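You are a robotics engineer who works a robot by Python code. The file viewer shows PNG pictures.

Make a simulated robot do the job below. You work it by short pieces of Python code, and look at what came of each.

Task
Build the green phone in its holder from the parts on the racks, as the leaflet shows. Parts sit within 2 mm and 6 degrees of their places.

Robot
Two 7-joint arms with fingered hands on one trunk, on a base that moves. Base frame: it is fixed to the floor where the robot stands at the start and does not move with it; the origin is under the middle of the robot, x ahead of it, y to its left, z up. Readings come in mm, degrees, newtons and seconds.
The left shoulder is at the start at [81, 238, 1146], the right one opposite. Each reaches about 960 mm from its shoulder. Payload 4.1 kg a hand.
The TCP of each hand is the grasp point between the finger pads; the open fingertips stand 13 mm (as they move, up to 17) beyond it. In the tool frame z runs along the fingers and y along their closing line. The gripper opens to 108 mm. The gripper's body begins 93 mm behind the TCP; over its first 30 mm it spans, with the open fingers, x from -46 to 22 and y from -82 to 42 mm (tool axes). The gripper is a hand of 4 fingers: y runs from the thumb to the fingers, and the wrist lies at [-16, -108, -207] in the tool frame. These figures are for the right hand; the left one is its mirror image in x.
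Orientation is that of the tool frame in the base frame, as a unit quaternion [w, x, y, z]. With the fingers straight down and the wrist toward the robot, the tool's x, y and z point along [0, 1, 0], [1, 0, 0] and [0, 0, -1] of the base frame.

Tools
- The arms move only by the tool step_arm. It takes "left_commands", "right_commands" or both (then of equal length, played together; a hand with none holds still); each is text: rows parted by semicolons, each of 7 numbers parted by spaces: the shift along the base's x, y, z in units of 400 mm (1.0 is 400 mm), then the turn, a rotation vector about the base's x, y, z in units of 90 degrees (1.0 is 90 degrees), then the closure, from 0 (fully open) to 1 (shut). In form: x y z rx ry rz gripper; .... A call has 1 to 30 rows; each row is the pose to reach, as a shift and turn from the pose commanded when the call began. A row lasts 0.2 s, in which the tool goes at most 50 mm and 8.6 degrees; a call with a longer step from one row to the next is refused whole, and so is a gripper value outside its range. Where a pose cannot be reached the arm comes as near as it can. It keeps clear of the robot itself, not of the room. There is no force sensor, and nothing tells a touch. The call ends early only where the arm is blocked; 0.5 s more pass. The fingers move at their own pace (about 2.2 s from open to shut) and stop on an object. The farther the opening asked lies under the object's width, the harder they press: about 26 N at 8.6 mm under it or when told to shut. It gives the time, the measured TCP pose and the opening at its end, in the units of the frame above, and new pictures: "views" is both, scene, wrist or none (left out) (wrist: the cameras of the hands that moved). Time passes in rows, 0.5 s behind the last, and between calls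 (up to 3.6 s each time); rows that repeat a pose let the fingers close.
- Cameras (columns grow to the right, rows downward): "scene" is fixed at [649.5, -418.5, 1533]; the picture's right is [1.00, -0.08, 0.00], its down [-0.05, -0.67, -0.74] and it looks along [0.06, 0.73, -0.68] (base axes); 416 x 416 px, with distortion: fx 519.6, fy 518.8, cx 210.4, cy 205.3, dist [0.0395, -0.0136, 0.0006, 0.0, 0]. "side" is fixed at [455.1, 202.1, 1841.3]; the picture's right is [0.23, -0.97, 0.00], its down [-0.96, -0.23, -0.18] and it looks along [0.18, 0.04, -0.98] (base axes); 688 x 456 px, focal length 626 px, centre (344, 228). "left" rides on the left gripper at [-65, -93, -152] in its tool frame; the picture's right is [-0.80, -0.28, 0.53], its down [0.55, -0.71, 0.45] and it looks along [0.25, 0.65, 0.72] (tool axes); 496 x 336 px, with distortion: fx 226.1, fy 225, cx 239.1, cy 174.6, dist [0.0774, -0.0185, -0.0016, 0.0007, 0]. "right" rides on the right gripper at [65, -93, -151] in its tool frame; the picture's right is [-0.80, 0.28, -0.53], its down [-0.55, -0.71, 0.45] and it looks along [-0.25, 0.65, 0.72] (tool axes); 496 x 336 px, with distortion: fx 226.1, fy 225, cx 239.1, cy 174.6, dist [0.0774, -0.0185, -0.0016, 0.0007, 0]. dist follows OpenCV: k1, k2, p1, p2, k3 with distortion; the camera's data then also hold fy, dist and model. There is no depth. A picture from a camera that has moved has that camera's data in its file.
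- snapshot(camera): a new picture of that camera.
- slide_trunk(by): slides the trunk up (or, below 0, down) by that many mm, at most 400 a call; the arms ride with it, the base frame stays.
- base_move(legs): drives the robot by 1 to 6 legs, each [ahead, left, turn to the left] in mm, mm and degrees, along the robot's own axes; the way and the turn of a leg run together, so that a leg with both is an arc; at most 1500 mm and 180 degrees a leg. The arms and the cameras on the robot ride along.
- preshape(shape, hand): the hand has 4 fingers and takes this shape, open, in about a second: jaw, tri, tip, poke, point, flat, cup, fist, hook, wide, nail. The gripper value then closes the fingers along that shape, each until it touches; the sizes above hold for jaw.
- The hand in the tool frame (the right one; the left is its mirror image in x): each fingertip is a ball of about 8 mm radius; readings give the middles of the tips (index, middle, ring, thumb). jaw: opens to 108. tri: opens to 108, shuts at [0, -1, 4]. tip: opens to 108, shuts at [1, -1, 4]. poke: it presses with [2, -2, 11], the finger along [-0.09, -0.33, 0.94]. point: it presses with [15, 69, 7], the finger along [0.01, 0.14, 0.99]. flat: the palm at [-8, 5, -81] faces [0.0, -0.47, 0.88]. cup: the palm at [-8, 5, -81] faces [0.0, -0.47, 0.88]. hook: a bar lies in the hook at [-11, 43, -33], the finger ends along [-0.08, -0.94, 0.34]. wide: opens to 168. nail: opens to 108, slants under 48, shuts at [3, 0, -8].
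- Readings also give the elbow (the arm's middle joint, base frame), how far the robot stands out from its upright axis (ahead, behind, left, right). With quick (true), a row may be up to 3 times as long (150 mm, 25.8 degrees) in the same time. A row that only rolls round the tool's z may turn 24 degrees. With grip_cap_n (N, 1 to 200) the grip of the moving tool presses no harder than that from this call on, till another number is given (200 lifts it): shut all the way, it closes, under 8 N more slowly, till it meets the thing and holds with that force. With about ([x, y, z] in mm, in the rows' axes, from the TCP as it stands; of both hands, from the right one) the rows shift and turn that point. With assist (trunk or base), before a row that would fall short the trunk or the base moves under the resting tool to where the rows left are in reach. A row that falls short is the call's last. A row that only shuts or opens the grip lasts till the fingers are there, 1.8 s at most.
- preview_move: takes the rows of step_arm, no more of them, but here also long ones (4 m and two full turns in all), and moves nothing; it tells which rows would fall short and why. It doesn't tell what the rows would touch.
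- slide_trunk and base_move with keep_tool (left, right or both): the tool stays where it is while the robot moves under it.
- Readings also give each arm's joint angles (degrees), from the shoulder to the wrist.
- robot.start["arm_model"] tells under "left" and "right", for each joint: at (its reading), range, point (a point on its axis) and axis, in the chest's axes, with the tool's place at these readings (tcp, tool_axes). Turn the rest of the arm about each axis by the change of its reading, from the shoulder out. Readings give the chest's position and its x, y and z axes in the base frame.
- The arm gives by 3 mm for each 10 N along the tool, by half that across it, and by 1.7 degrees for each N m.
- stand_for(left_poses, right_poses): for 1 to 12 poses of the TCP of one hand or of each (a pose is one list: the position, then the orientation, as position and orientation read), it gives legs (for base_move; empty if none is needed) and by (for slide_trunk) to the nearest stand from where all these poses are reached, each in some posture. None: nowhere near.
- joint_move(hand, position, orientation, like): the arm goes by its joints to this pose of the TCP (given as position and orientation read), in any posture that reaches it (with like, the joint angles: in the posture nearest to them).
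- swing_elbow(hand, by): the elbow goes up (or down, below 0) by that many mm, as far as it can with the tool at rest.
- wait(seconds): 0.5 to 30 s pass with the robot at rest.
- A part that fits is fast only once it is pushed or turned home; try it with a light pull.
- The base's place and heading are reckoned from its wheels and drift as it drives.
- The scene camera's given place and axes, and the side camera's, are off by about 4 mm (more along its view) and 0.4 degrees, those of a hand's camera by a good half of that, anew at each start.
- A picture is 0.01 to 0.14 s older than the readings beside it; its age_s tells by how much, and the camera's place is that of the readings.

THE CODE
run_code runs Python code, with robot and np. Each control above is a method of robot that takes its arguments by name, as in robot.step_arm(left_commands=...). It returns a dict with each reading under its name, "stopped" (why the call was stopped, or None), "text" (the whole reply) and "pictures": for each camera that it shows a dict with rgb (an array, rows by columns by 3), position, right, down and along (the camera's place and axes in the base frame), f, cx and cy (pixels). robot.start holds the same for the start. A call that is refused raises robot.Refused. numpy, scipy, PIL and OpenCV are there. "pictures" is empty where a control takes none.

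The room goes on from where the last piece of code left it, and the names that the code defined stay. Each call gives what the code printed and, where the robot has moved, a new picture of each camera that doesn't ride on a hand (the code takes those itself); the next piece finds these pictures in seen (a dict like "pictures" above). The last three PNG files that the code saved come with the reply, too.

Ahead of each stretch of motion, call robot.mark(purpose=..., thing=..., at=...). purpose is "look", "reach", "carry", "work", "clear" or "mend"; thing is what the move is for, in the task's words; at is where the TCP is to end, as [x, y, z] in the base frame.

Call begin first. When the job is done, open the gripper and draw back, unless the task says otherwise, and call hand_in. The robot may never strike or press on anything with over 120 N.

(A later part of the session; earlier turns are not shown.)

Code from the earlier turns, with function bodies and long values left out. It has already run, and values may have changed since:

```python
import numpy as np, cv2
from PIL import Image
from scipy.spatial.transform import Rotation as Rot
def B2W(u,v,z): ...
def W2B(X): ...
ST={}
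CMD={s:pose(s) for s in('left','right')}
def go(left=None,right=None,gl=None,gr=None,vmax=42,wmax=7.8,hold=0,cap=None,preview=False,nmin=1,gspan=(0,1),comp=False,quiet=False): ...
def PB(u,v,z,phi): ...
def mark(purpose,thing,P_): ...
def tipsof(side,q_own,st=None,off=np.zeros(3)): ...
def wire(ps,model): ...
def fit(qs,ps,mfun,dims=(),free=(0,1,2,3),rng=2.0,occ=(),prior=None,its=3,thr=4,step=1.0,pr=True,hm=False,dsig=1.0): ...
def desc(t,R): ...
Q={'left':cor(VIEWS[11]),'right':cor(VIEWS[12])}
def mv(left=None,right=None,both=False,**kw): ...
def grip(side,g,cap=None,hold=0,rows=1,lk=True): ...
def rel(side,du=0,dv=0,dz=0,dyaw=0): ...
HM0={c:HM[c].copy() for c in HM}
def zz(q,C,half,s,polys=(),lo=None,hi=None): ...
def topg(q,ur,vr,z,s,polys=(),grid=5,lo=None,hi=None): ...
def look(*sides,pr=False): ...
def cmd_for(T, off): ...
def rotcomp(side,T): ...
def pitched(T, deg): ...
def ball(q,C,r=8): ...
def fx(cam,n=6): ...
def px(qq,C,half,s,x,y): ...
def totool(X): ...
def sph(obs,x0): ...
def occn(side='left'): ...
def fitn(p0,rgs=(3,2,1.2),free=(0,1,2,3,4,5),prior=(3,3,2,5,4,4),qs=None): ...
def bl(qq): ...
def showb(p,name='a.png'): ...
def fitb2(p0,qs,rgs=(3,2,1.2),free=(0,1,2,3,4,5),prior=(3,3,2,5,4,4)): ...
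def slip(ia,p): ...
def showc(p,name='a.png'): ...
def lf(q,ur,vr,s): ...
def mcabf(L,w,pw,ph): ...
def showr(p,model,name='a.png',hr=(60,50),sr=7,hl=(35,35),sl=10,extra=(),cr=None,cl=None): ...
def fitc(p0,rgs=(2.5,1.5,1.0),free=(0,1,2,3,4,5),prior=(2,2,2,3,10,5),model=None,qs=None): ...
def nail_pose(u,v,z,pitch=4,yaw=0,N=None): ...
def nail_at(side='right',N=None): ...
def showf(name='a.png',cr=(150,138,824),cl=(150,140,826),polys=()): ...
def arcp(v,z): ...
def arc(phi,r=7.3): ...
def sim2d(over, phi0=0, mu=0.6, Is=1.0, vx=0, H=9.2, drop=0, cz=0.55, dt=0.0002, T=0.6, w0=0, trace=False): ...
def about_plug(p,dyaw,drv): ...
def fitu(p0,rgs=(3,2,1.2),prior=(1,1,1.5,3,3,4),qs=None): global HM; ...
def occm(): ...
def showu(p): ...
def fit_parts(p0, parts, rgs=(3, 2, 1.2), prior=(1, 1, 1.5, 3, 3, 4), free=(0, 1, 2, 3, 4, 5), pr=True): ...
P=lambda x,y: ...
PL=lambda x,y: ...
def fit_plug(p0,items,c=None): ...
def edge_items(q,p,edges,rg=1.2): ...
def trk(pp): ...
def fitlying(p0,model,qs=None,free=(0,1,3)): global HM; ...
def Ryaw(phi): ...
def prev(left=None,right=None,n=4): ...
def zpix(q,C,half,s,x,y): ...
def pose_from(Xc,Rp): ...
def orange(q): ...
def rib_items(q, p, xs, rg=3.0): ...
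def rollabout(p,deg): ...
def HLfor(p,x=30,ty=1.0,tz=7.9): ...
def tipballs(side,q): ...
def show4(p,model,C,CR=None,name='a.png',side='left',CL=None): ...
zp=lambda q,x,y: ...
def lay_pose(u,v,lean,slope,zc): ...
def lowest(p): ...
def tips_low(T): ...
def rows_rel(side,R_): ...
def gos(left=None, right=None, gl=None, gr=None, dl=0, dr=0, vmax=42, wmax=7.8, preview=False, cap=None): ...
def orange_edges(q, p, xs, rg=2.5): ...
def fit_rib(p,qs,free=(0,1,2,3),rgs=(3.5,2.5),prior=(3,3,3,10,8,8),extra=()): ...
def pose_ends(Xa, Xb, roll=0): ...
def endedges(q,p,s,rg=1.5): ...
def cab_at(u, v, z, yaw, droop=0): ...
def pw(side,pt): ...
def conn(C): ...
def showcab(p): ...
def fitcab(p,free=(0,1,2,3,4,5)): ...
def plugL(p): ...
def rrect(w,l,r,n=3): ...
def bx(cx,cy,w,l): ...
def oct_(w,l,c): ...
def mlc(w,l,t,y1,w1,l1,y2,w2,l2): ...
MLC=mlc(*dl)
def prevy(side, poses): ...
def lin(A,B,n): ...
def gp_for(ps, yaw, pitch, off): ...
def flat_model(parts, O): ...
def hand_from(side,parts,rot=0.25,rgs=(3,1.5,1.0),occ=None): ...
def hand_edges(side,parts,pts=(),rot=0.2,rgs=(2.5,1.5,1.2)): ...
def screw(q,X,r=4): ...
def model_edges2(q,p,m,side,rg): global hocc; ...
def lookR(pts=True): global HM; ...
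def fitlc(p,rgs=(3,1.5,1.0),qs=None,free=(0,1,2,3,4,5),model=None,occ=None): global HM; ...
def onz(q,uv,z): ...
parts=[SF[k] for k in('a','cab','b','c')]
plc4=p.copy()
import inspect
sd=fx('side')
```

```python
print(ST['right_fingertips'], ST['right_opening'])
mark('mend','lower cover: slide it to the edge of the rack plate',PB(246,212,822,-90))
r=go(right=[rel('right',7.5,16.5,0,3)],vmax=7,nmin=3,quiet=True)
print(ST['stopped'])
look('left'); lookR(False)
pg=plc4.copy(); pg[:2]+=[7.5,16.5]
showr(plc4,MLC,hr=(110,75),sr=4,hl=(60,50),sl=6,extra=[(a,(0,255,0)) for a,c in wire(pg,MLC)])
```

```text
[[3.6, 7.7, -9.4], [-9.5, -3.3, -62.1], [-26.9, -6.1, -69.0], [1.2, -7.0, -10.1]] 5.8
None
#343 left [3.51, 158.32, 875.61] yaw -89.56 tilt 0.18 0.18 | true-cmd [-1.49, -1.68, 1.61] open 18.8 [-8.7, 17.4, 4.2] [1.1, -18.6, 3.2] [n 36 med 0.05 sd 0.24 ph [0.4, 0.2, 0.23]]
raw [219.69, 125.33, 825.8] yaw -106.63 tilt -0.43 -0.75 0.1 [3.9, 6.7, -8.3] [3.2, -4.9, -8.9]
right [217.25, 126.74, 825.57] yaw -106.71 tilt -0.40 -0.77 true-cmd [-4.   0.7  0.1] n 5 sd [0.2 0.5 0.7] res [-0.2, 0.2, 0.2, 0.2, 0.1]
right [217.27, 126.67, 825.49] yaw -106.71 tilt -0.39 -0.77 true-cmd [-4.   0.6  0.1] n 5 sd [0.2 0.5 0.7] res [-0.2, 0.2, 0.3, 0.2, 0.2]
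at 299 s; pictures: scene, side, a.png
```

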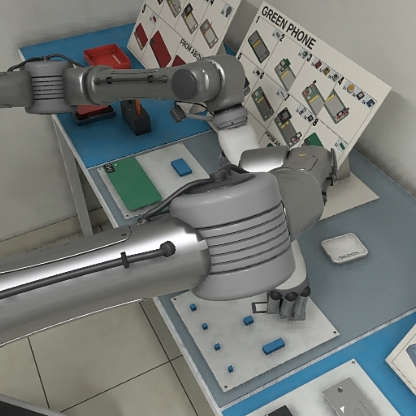

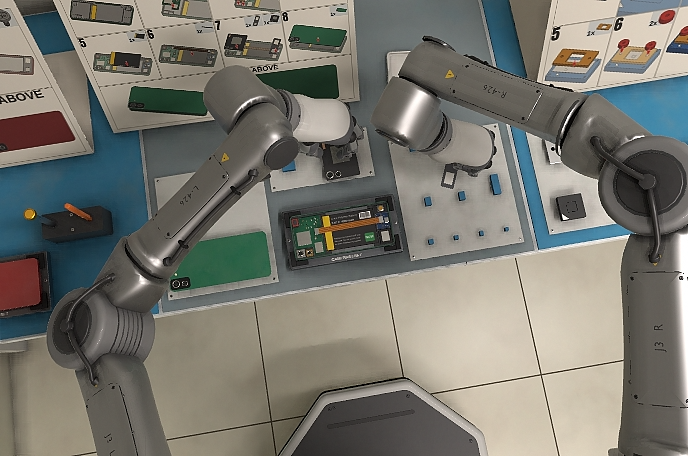

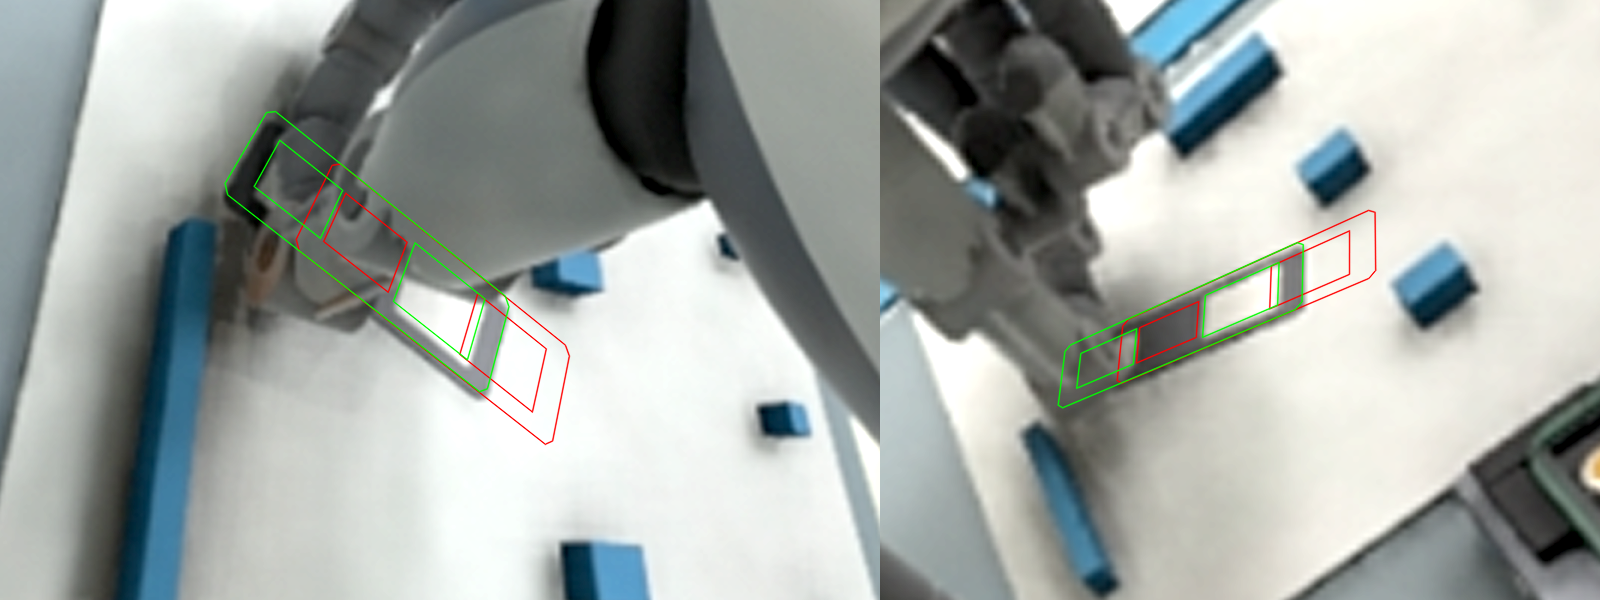

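```python
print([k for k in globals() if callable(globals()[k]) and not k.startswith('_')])
print(robot.start['arm_model']['right'])
print({k:v for k,v in ST.items() if k not in('pictures','text')})
sd=fx('side'); sc=fx('scene')
Image.fromarray(np.hstack([cv2.resize(sc['rgb'],None,fx=2,fy=2,interpolation=cv2.INTER_CUBIC),cv2.resize(sd['rgb'][:416,150:688],None,fx=2,fy=2,interpolation=cv2.INTER_CUBIC)])).save('c.png')
```

```text
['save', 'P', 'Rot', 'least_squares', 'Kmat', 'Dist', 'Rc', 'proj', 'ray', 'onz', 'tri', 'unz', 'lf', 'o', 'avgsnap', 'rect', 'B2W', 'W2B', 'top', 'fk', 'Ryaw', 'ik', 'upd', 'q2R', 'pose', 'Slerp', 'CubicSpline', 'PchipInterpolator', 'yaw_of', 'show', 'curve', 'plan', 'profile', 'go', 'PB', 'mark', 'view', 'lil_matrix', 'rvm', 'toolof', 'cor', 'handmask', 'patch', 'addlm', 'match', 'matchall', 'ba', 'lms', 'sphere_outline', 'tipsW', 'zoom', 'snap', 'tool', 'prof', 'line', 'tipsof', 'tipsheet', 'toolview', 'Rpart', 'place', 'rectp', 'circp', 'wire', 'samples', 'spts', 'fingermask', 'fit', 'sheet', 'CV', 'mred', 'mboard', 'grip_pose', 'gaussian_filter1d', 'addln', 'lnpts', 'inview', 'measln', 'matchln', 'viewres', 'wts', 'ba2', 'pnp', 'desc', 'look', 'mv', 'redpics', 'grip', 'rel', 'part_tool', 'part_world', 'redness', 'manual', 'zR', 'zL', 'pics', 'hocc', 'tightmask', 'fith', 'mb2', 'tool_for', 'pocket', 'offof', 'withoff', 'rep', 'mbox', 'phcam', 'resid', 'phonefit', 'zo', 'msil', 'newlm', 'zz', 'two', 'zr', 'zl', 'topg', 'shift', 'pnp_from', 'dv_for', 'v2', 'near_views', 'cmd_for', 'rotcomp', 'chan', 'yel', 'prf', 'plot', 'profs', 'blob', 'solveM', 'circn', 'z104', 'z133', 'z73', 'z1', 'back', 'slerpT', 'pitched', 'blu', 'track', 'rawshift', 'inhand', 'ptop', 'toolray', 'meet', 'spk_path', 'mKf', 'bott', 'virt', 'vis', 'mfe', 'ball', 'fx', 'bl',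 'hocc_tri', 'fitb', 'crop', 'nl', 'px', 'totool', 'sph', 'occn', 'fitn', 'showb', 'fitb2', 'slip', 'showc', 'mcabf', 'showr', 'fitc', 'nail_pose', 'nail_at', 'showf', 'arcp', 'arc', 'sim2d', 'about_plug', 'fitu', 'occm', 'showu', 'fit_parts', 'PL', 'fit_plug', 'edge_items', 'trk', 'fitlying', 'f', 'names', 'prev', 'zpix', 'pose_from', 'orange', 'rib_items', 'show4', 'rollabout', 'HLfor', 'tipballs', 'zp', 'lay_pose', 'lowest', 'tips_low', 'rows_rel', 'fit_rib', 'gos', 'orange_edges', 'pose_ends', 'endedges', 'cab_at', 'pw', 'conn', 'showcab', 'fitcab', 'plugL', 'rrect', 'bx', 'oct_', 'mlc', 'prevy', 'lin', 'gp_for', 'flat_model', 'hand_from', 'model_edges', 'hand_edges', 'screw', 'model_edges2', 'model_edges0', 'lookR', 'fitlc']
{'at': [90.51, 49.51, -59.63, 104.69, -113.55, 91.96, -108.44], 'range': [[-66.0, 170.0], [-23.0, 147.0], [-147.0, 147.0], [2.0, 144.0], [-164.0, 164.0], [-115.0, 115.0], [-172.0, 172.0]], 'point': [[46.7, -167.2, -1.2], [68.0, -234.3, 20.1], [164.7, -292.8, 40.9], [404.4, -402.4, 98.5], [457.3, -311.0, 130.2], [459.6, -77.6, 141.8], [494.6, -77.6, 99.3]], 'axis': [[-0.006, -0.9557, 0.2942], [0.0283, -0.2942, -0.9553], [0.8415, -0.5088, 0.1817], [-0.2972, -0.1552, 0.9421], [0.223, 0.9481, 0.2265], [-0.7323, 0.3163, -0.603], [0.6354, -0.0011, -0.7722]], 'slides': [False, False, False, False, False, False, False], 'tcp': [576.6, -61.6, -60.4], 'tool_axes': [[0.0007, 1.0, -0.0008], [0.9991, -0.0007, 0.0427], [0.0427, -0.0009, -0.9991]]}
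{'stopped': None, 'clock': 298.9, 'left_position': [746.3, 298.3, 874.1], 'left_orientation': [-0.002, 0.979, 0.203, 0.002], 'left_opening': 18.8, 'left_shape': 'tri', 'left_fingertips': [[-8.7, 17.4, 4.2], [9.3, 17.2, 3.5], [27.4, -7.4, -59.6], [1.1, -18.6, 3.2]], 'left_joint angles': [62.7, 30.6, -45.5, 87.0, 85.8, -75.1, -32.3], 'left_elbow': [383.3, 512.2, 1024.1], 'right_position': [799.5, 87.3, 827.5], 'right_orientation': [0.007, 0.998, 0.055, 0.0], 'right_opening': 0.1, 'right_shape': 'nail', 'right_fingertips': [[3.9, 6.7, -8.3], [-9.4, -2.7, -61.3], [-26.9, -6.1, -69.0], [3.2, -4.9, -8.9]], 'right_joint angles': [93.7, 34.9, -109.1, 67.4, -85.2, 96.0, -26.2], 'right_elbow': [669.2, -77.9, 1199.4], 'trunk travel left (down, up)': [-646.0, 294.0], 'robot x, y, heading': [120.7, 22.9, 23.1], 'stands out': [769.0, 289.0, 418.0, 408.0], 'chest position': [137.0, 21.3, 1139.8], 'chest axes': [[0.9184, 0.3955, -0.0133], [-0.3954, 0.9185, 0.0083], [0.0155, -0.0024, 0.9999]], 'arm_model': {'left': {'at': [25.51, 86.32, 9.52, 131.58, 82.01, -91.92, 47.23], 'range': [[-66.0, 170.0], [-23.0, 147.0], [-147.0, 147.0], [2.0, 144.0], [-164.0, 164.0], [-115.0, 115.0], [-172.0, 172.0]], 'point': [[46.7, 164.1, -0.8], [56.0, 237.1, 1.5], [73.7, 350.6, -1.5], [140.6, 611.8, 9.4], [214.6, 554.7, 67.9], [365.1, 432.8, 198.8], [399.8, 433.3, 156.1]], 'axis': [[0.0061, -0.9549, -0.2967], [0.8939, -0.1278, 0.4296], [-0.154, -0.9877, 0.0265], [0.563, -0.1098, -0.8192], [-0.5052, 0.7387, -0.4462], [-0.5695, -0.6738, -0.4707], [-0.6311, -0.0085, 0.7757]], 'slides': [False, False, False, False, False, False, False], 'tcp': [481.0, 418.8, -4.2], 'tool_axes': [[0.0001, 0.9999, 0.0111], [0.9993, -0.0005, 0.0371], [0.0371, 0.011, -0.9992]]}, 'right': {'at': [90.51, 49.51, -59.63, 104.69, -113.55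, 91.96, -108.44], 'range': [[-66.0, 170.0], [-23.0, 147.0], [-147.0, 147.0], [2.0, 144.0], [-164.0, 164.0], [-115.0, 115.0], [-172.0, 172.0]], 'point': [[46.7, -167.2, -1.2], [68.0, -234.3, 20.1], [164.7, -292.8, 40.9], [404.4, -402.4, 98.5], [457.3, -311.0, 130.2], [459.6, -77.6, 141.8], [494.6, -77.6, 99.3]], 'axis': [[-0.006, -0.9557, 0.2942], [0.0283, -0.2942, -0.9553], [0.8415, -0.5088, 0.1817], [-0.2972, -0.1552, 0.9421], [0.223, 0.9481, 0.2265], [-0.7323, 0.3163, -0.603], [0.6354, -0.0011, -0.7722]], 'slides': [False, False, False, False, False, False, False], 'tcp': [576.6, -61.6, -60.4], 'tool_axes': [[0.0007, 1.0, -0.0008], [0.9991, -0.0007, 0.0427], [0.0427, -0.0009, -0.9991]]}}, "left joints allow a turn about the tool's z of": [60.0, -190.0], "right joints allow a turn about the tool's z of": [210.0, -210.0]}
at 299 s; pictures: c.png
```

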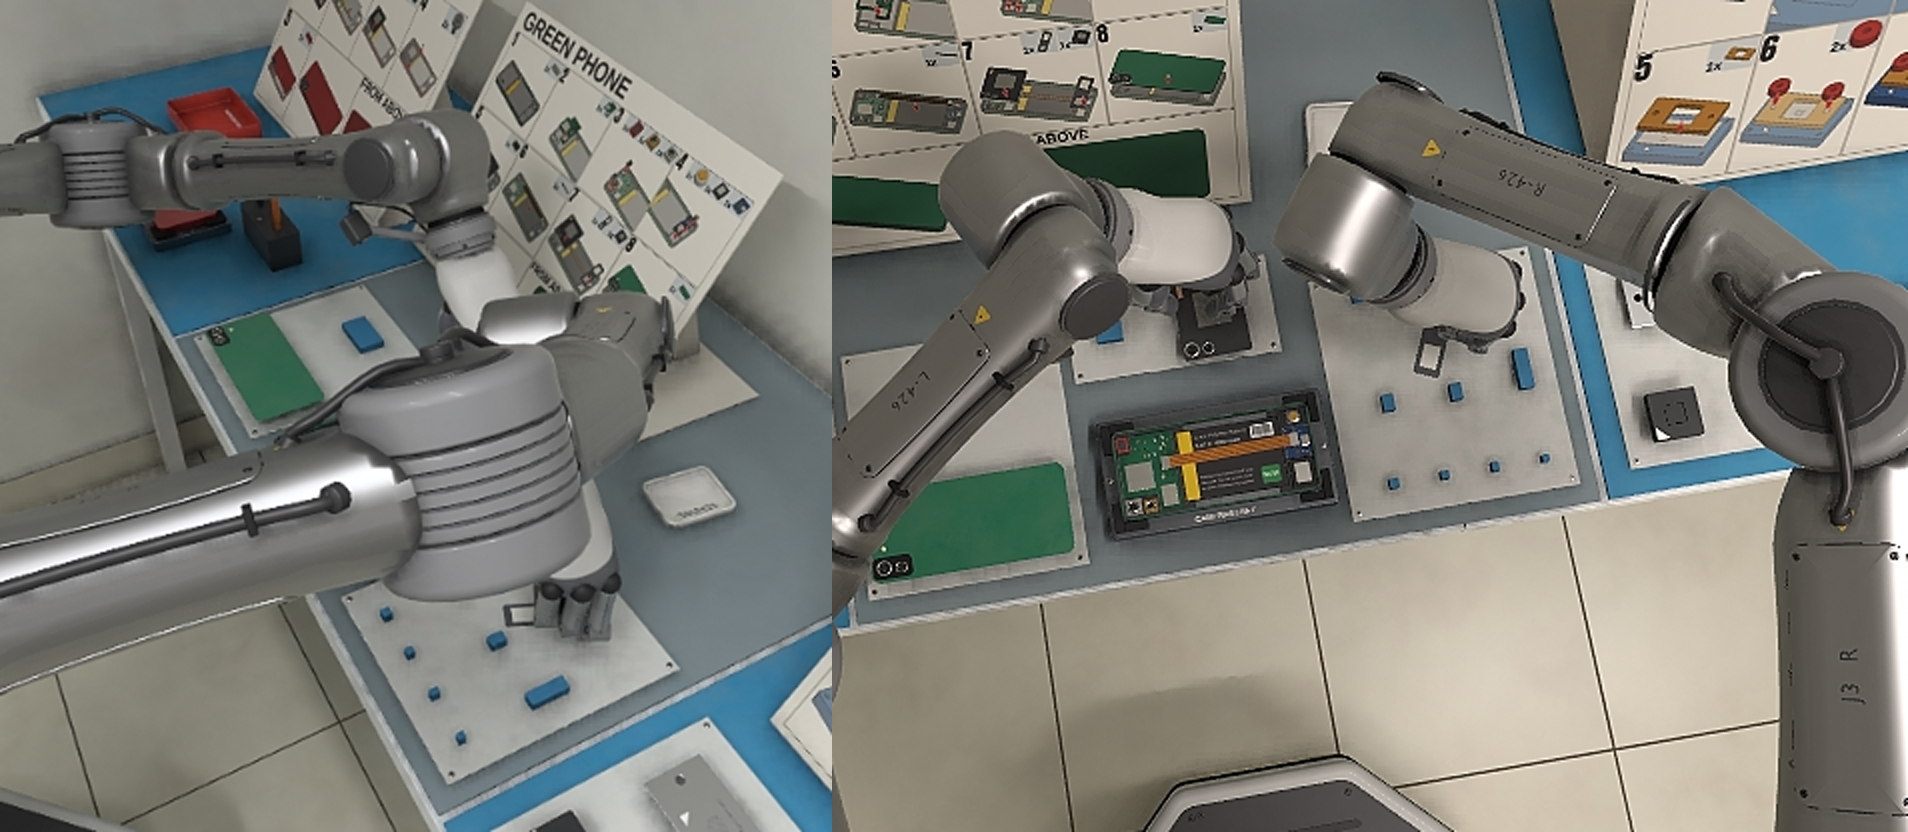

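```python
p5=fitlc(pg,free=(0,1,3))
c=W2B(CMD['right'][0]); print(c)
R0=CMD['right'][1]
def rz(d): return Rot.from_euler('z',d,degrees=True).as_matrix()@R0
W=[(B2W(236,147,c[2]),rz(3)),(B2W(243,170,c[2]-0.2),rz(6)),(B2W(244.5,186,c[2]-1.9),rz(8)),(B2W(245.5,210.5,c[2]-2.7),rz(11))]
go(right=W,vmax=11,preview=True)
```

```text
pose [202.01, 109.7, 823.0, 156.19, 0.0, 0.0] dims [] sd [0.05, 0.04, 0.14] | n,med px [(344, 77, 0.25), (343, 222, 0.25)]
[221.3 126.1 825.4]
11 rows every row is in reach
right fingertips at the last pose, as now bent (base frame): [[893.0, 92.0, 831.0], [878.0, 99.0, 884.0], [860.0, 96.0, 891.0], [889.0, 104.0, 831.0]]
at 299 s; pictures: scene, side
```

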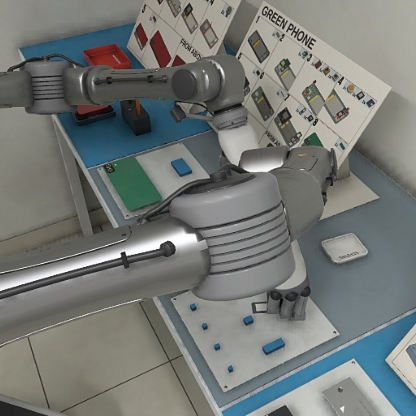

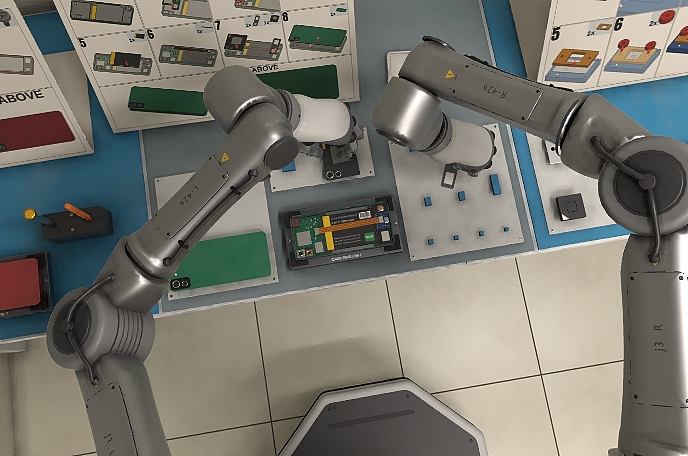

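```python
r=go(right=W,vmax=11,quiet=True); print(ST['stopped'])
look('left')
try: lookR(False)
except Exception as e: print('lookR',e)
pg=np.array([234,192,821.7,170,0,0.])
showr(pg,MLC,hr=(110,75),sr=4,hl=(45,30),sl=10)
```

```text
None
#345 left [3.56, 158.16, 875.88] yaw -89.57 tilt 0.23 0.22 | true-cmd [-1.44, -1.84, 1.88] open 18.8 [-8.7, 17.4, 4.2] [1.1, -18.6, 3.2] [n 38 med 0.05 sd 0.25 ph [0.4, 0.15, 0.21]]
raw [243.3, 211.34, 823.77] yaw -95.94 tilt -0.41 -0.43 0.1 [2.9, 7.4, -7.0] [3.2, -4.9, -8.9]
right [240.63, 211.65, 822.98] yaw -95.95 tilt -0.40 -0.44 true-cmd [-4.9  1.1  0.2] n 2 sd [0.7 2.6 2. ] res [-0.1, 0.0]
right [240.66, 211.64, 822.99] yaw -95.95 tilt -0.40 -0.44 true-cmd [-4.8  1.1  0.3] n 2 sd [0.7 2.6 2. ] res [-0.1, 0.0]
at 301 s; pictures: scene, side, a.png
```

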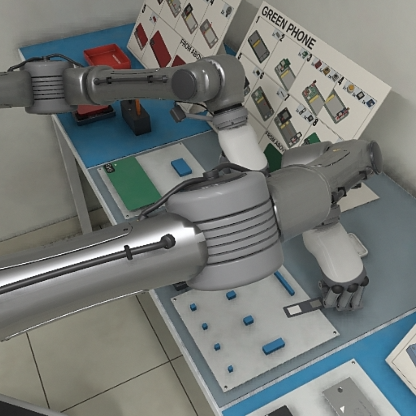

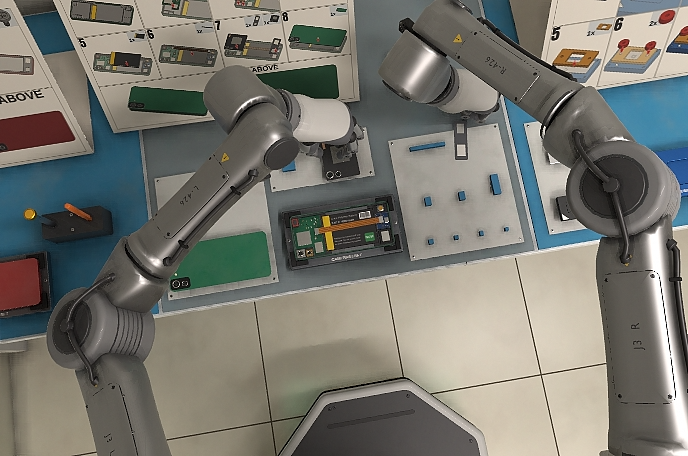

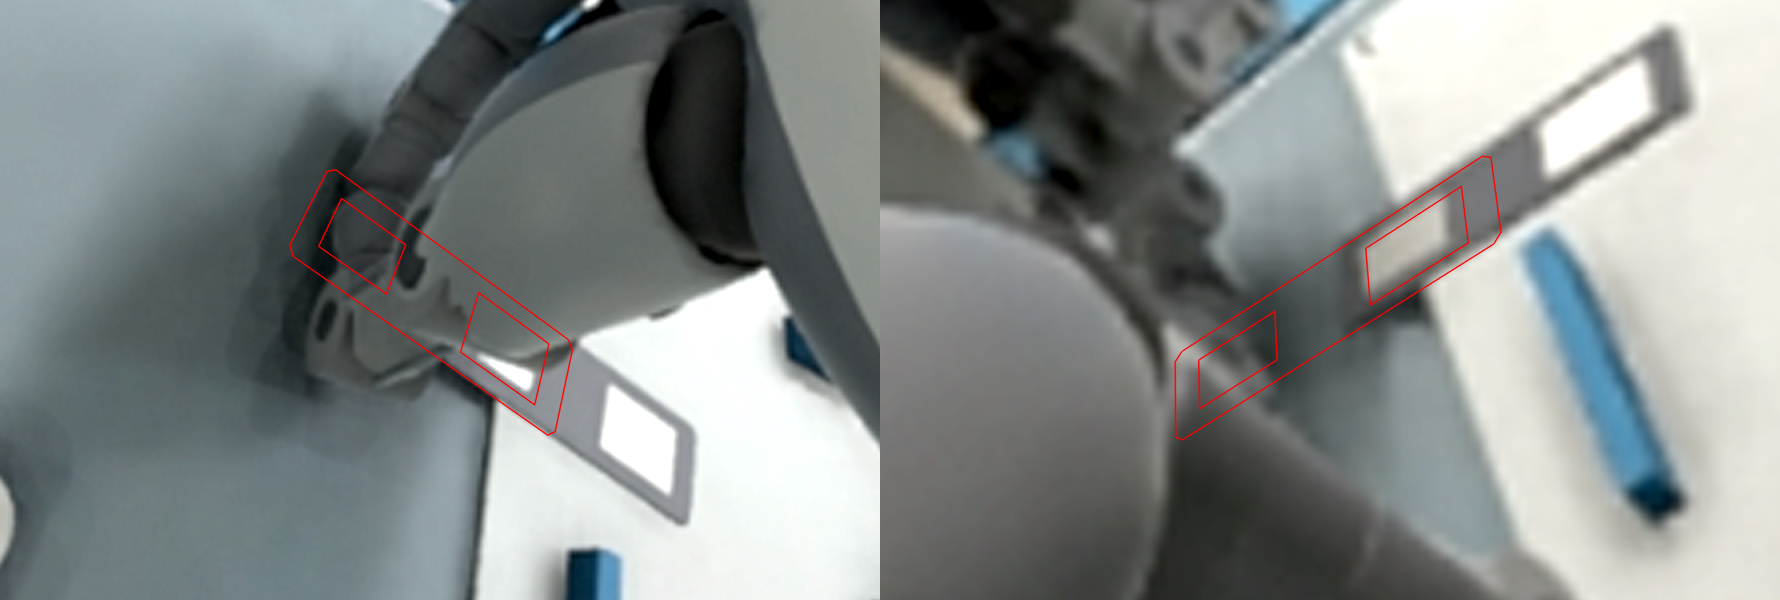

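```python
sd=fx('side'); sc=fx('scene')
pg=np.array([229,157,823,170,0,0.])
Image.fromarray(np.hstack([topg(sd,(190,300),(110,220),823,7,grid=10),topg(sc,(190,300),(110,220),823,7,grid=10)])).save('b.png')
Image.fromarray(np.hstack([topg(Q['right'],(190,300),(110,220),823,7,grid=10),topg(Q['left'],(190,300),(110,220),823,7,grid=10)])).save('c.png')
```

```text
at 301 s; pictures: b.png, c.png
```

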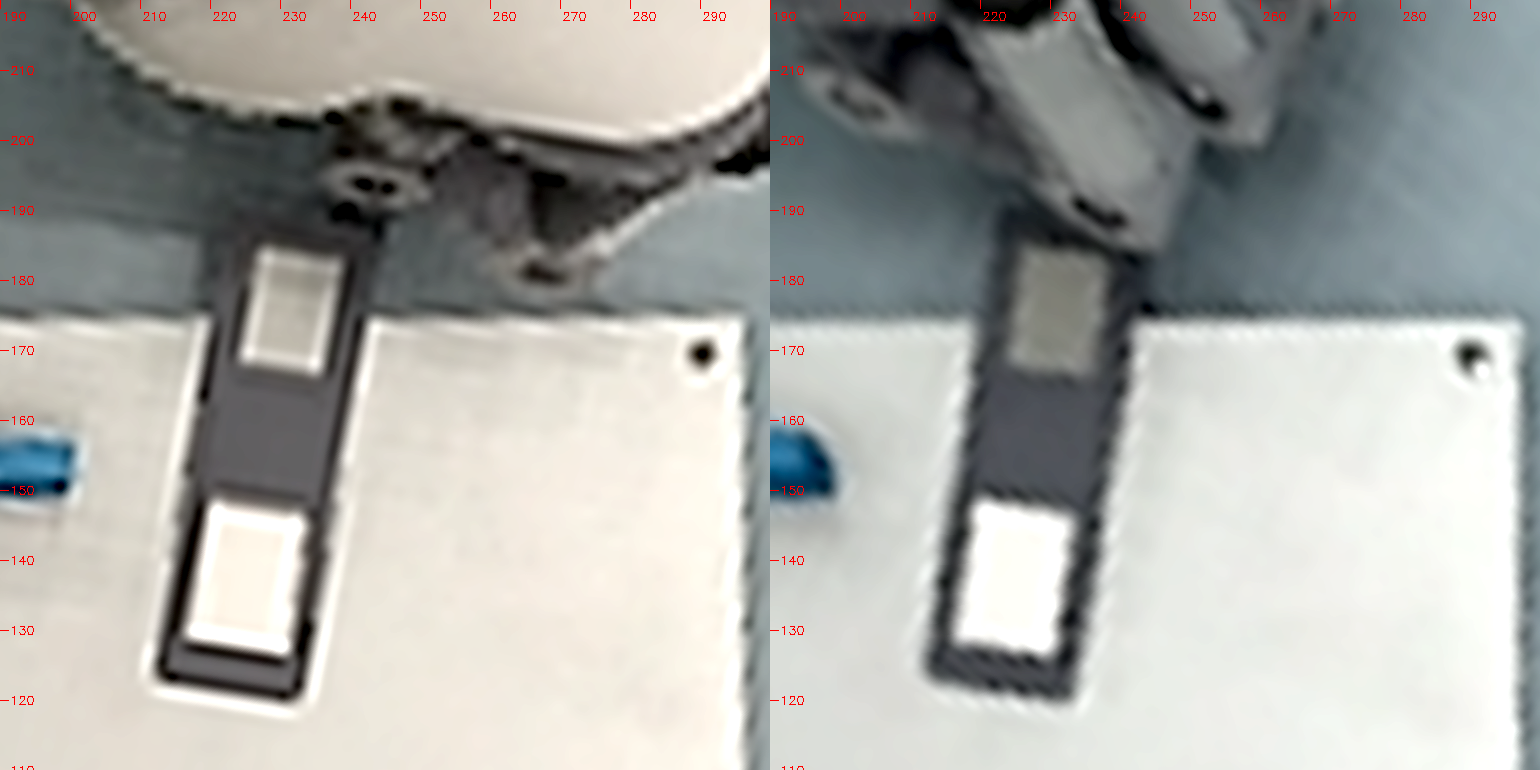

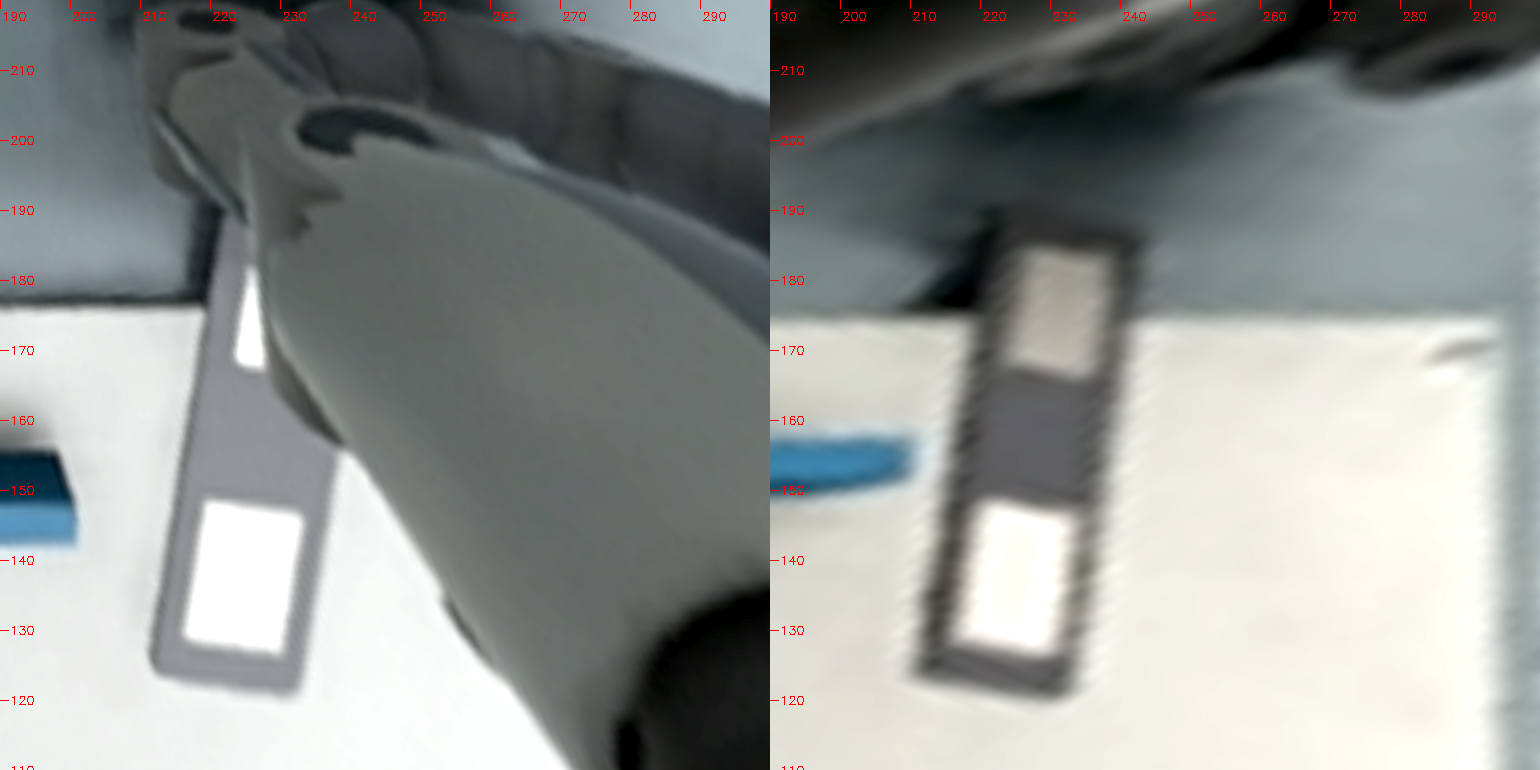

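```python
pg=np.array([227.3,155.7,823,171.5,0,0.])
HM=HM0
for q in [sd,sc,Q['left'],Q['right']]:
    p=fitlc(pg,qs=[q],free=(0,1,3),rgs=(2,1.2,1.0))
```

```text
pose [228.09, 155.28, 823.0, 170.65, 0.0, 0.0] dims [] sd [0.05, 0.08, 0.13] | n,med px [(None, 268, 0.13)]
pose [227.93, 155.38, 823.0, 170.7, 0.0, 0.0] dims [] sd [0.05, 0.07, 0.14] | n,med px [(None, 274, 0.12)]
pose [227.58, 155.31, 823.0, 170.32, 0.0, 0.0] dims [] sd [0.07, 0.07, 0.22] | n,med px [(345, 255, 0.13)]
pose [227.2, 155.7, 823.0, 171.27, 0.0, 0.0] dims [] sd [0.05, 0.06, 0.15] | n,med px [(346, 155, 0.14)]
at 301 s; pictures: none, as the robot has not moved
```

```python
plc5=np.array([227.85,155.3,823.0,170.6,0,0.])
parts0=list(parts)
parts=[(p,m) for p,m in parts0 if abs(p[1]-152)<1 or abs(p[0]-268)<1 or abs(p[0]-152)<1]+[(plc5,MLC)]
lookR(False)
off=W2B(Q['right']['tool'][0])-W2B(CMD['right'][0]); print(off)
def pinch_at(u,v,z,yaw,pitch=0.7,c=(2,2.4,4.2)):  # nail tips' middle at (u,v,z)
    T=pitched(PB(0,0,0,yaw),pitch); return (B2W(u,v,z)-T[1]@np.array(c,float),T[1])
Tp=pinch_at(232.6,186.5,820.2,-91)
print(desc(*Tp))
mark('reach','lower cover',Tp)
r=go(right=[rotcomp('right',cmd_for(Tp,(off[0],off[1],-0.6)))],gr=0.78,vmax=8,nmin=5,gspan=(0,0.4),quiet=True); print(ST['stopped'])
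look('left'); lookR(False)
showr(plc5,MLC,hr=(110,75),sr=4,hl=(45,30),sl=10,cr=(231,175,822),cl=(231,175,822))
```

```text
raw [243.3, 211.34, 823.77] yaw -95.94 tilt -0.41 -0.43 0.1 [2.9, 7.4, -7.0] [3.2, -4.9, -8.9]
right [240.72, 211.6, 823.21] yaw -95.91 tilt -0.39 -0.42 true-cmd [-4.8  1.1  0.5] n 8 sd [0.6 1.3 1.4] res [-0.7, 0.5, -1.8, 0.5, 0.2, -0.0, -0.1, -0.2]
right [240.72, 211.56, 823.22] yaw -95.91 tilt -0.38 -0.42 true-cmd [-4.8  1.1  0.5] n 8 sd [0.6 1.3 1.3] res [-0.6, 0.5, -1.8, 0.5, 0.2, 0.2, -0.1, -0.0]
[-4.8  1.1  0.5]
[230.11, 184.54, 824.37] yaw -91.00 tilt -0.01 -0.70
None
#348 left [3.23, 158.44, 875.93] yaw -89.56 tilt 0.23 0.20 | true-cmd [-1.77, -1.56, 1.93] open 18.8 [-8.7, 17.4, 4.2] [1.1, -18.6, 3.2] [n 36 med 0.04 sd 0.26 ph [0.4, 0.13, 0.2]]
raw [233.16, 184.58, 823.83] yaw -90.85 tilt 0.26 -0.82 24.4 [2.1, 20.4, -7.2] [-0.1, -20.1, -9.6]
right [231.57, 183.75, 821.87] yaw -90.78 tilt 0.22 -0.93 true-cmd [-3.3  0.3 -3.1] n 6 sd [0.8 1.1 1.6] res [0.6, -0.5, 2.0, -2.0, -1.8, -0.6]
right [230.03, 186.3, 825.02] yaw -90.76 tilt 0.28 -0.77 true-cmd [-4.9  2.8  0.1] n 6 sd [0.5 0.6 1.1] res [1.5, -0.2, 0.0, -0.0, 0.5, -0.7]
at 303 s; pictures: scene, side, a.png
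```

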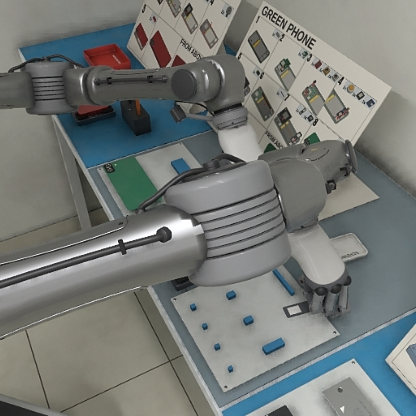

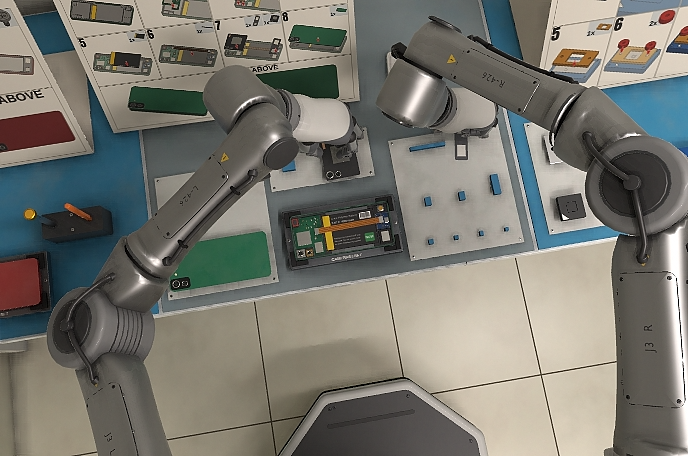

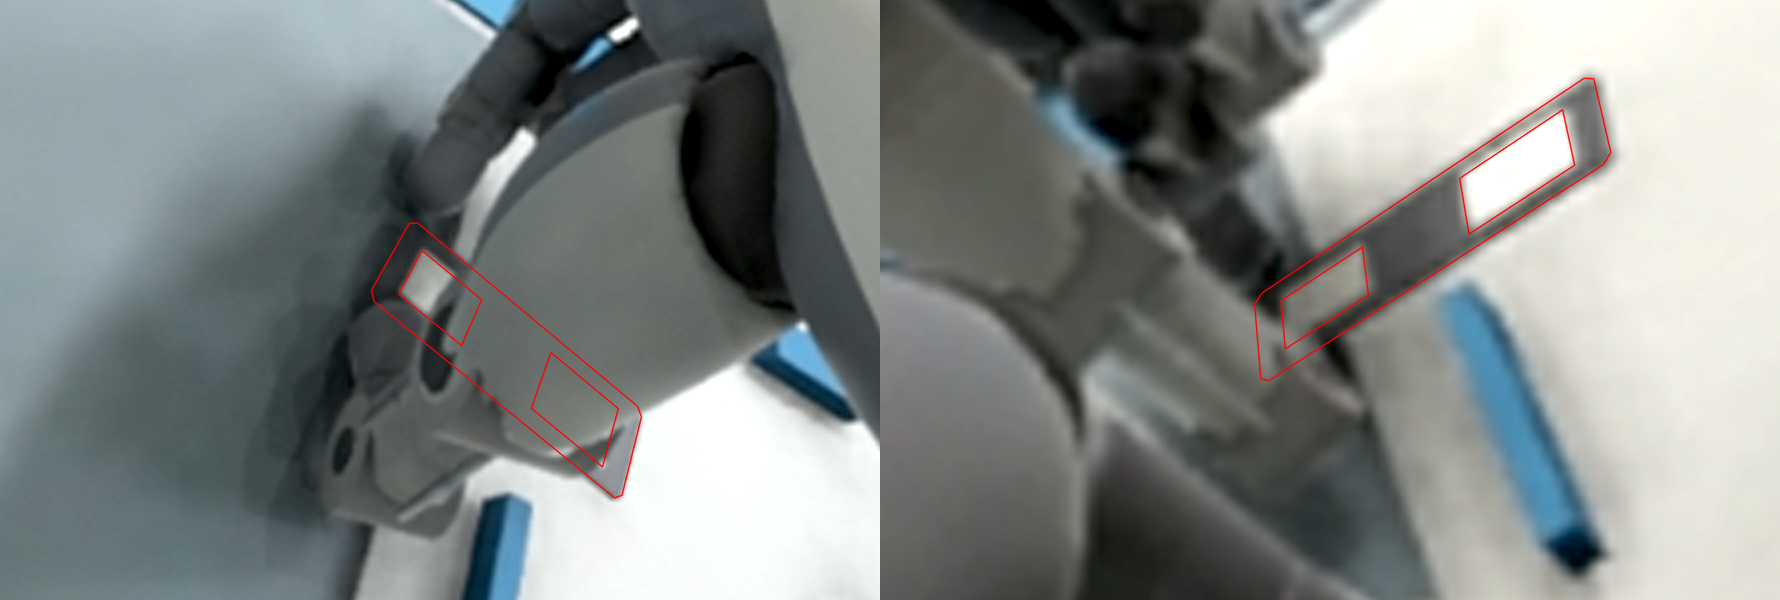

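```python
q=Q['right']
tp=tipsof('right',q,off=np.array([0,1.5,3.7]))
print([W2B(t).round(1) for t in tp])
ex=[(ball(q,tp[0]),(0,255,0)),(ball(q,tp[3]),(0,255,0))]
for p,m in parts: ex+=wire(p,m)
ex.append((np.array([B2W(106,175.5,821.8),B2W(200,175.5,821.8),B2W(296,175.5,821.8),B2W(200,175.5,821.8)]),(0,0,255)))
a=zz(q,B2W(228,182,822),(55,60),8,ex); b=zz(q,B2W(228,182,822),(55,60),8,lo=0,hi=110)
Image.fromarray(np.hstack([a,b])).save('a.png')
Image.fromarray(cv2.resize(q['rgb'],None,fx=3,fy=3,interpolation=cv2.INTER_CUBIC)).save('b.png')
sd=fx('side'); sc=fx('scene')
Image.fromarray(np.hstack([zz(sc,B2W(235,182,822),30,14),zz(Q['left'],B2W(228,182,822),30,14,[(ball(Q['left'],tp[0]),(0,255,0)),(ball(Q['left'],tp[3]),(0,255,0))],lo=0,hi=130)])).save('c.png')
```

```text
[array([251.9, 188.1, 828.8]), array([226. , 176.3, 871.4]), array([222.8, 159.2, 881.6]), array([211.3, 186.4, 830.7])]
at 303 s; pictures: a.png, b.png, c.png
```

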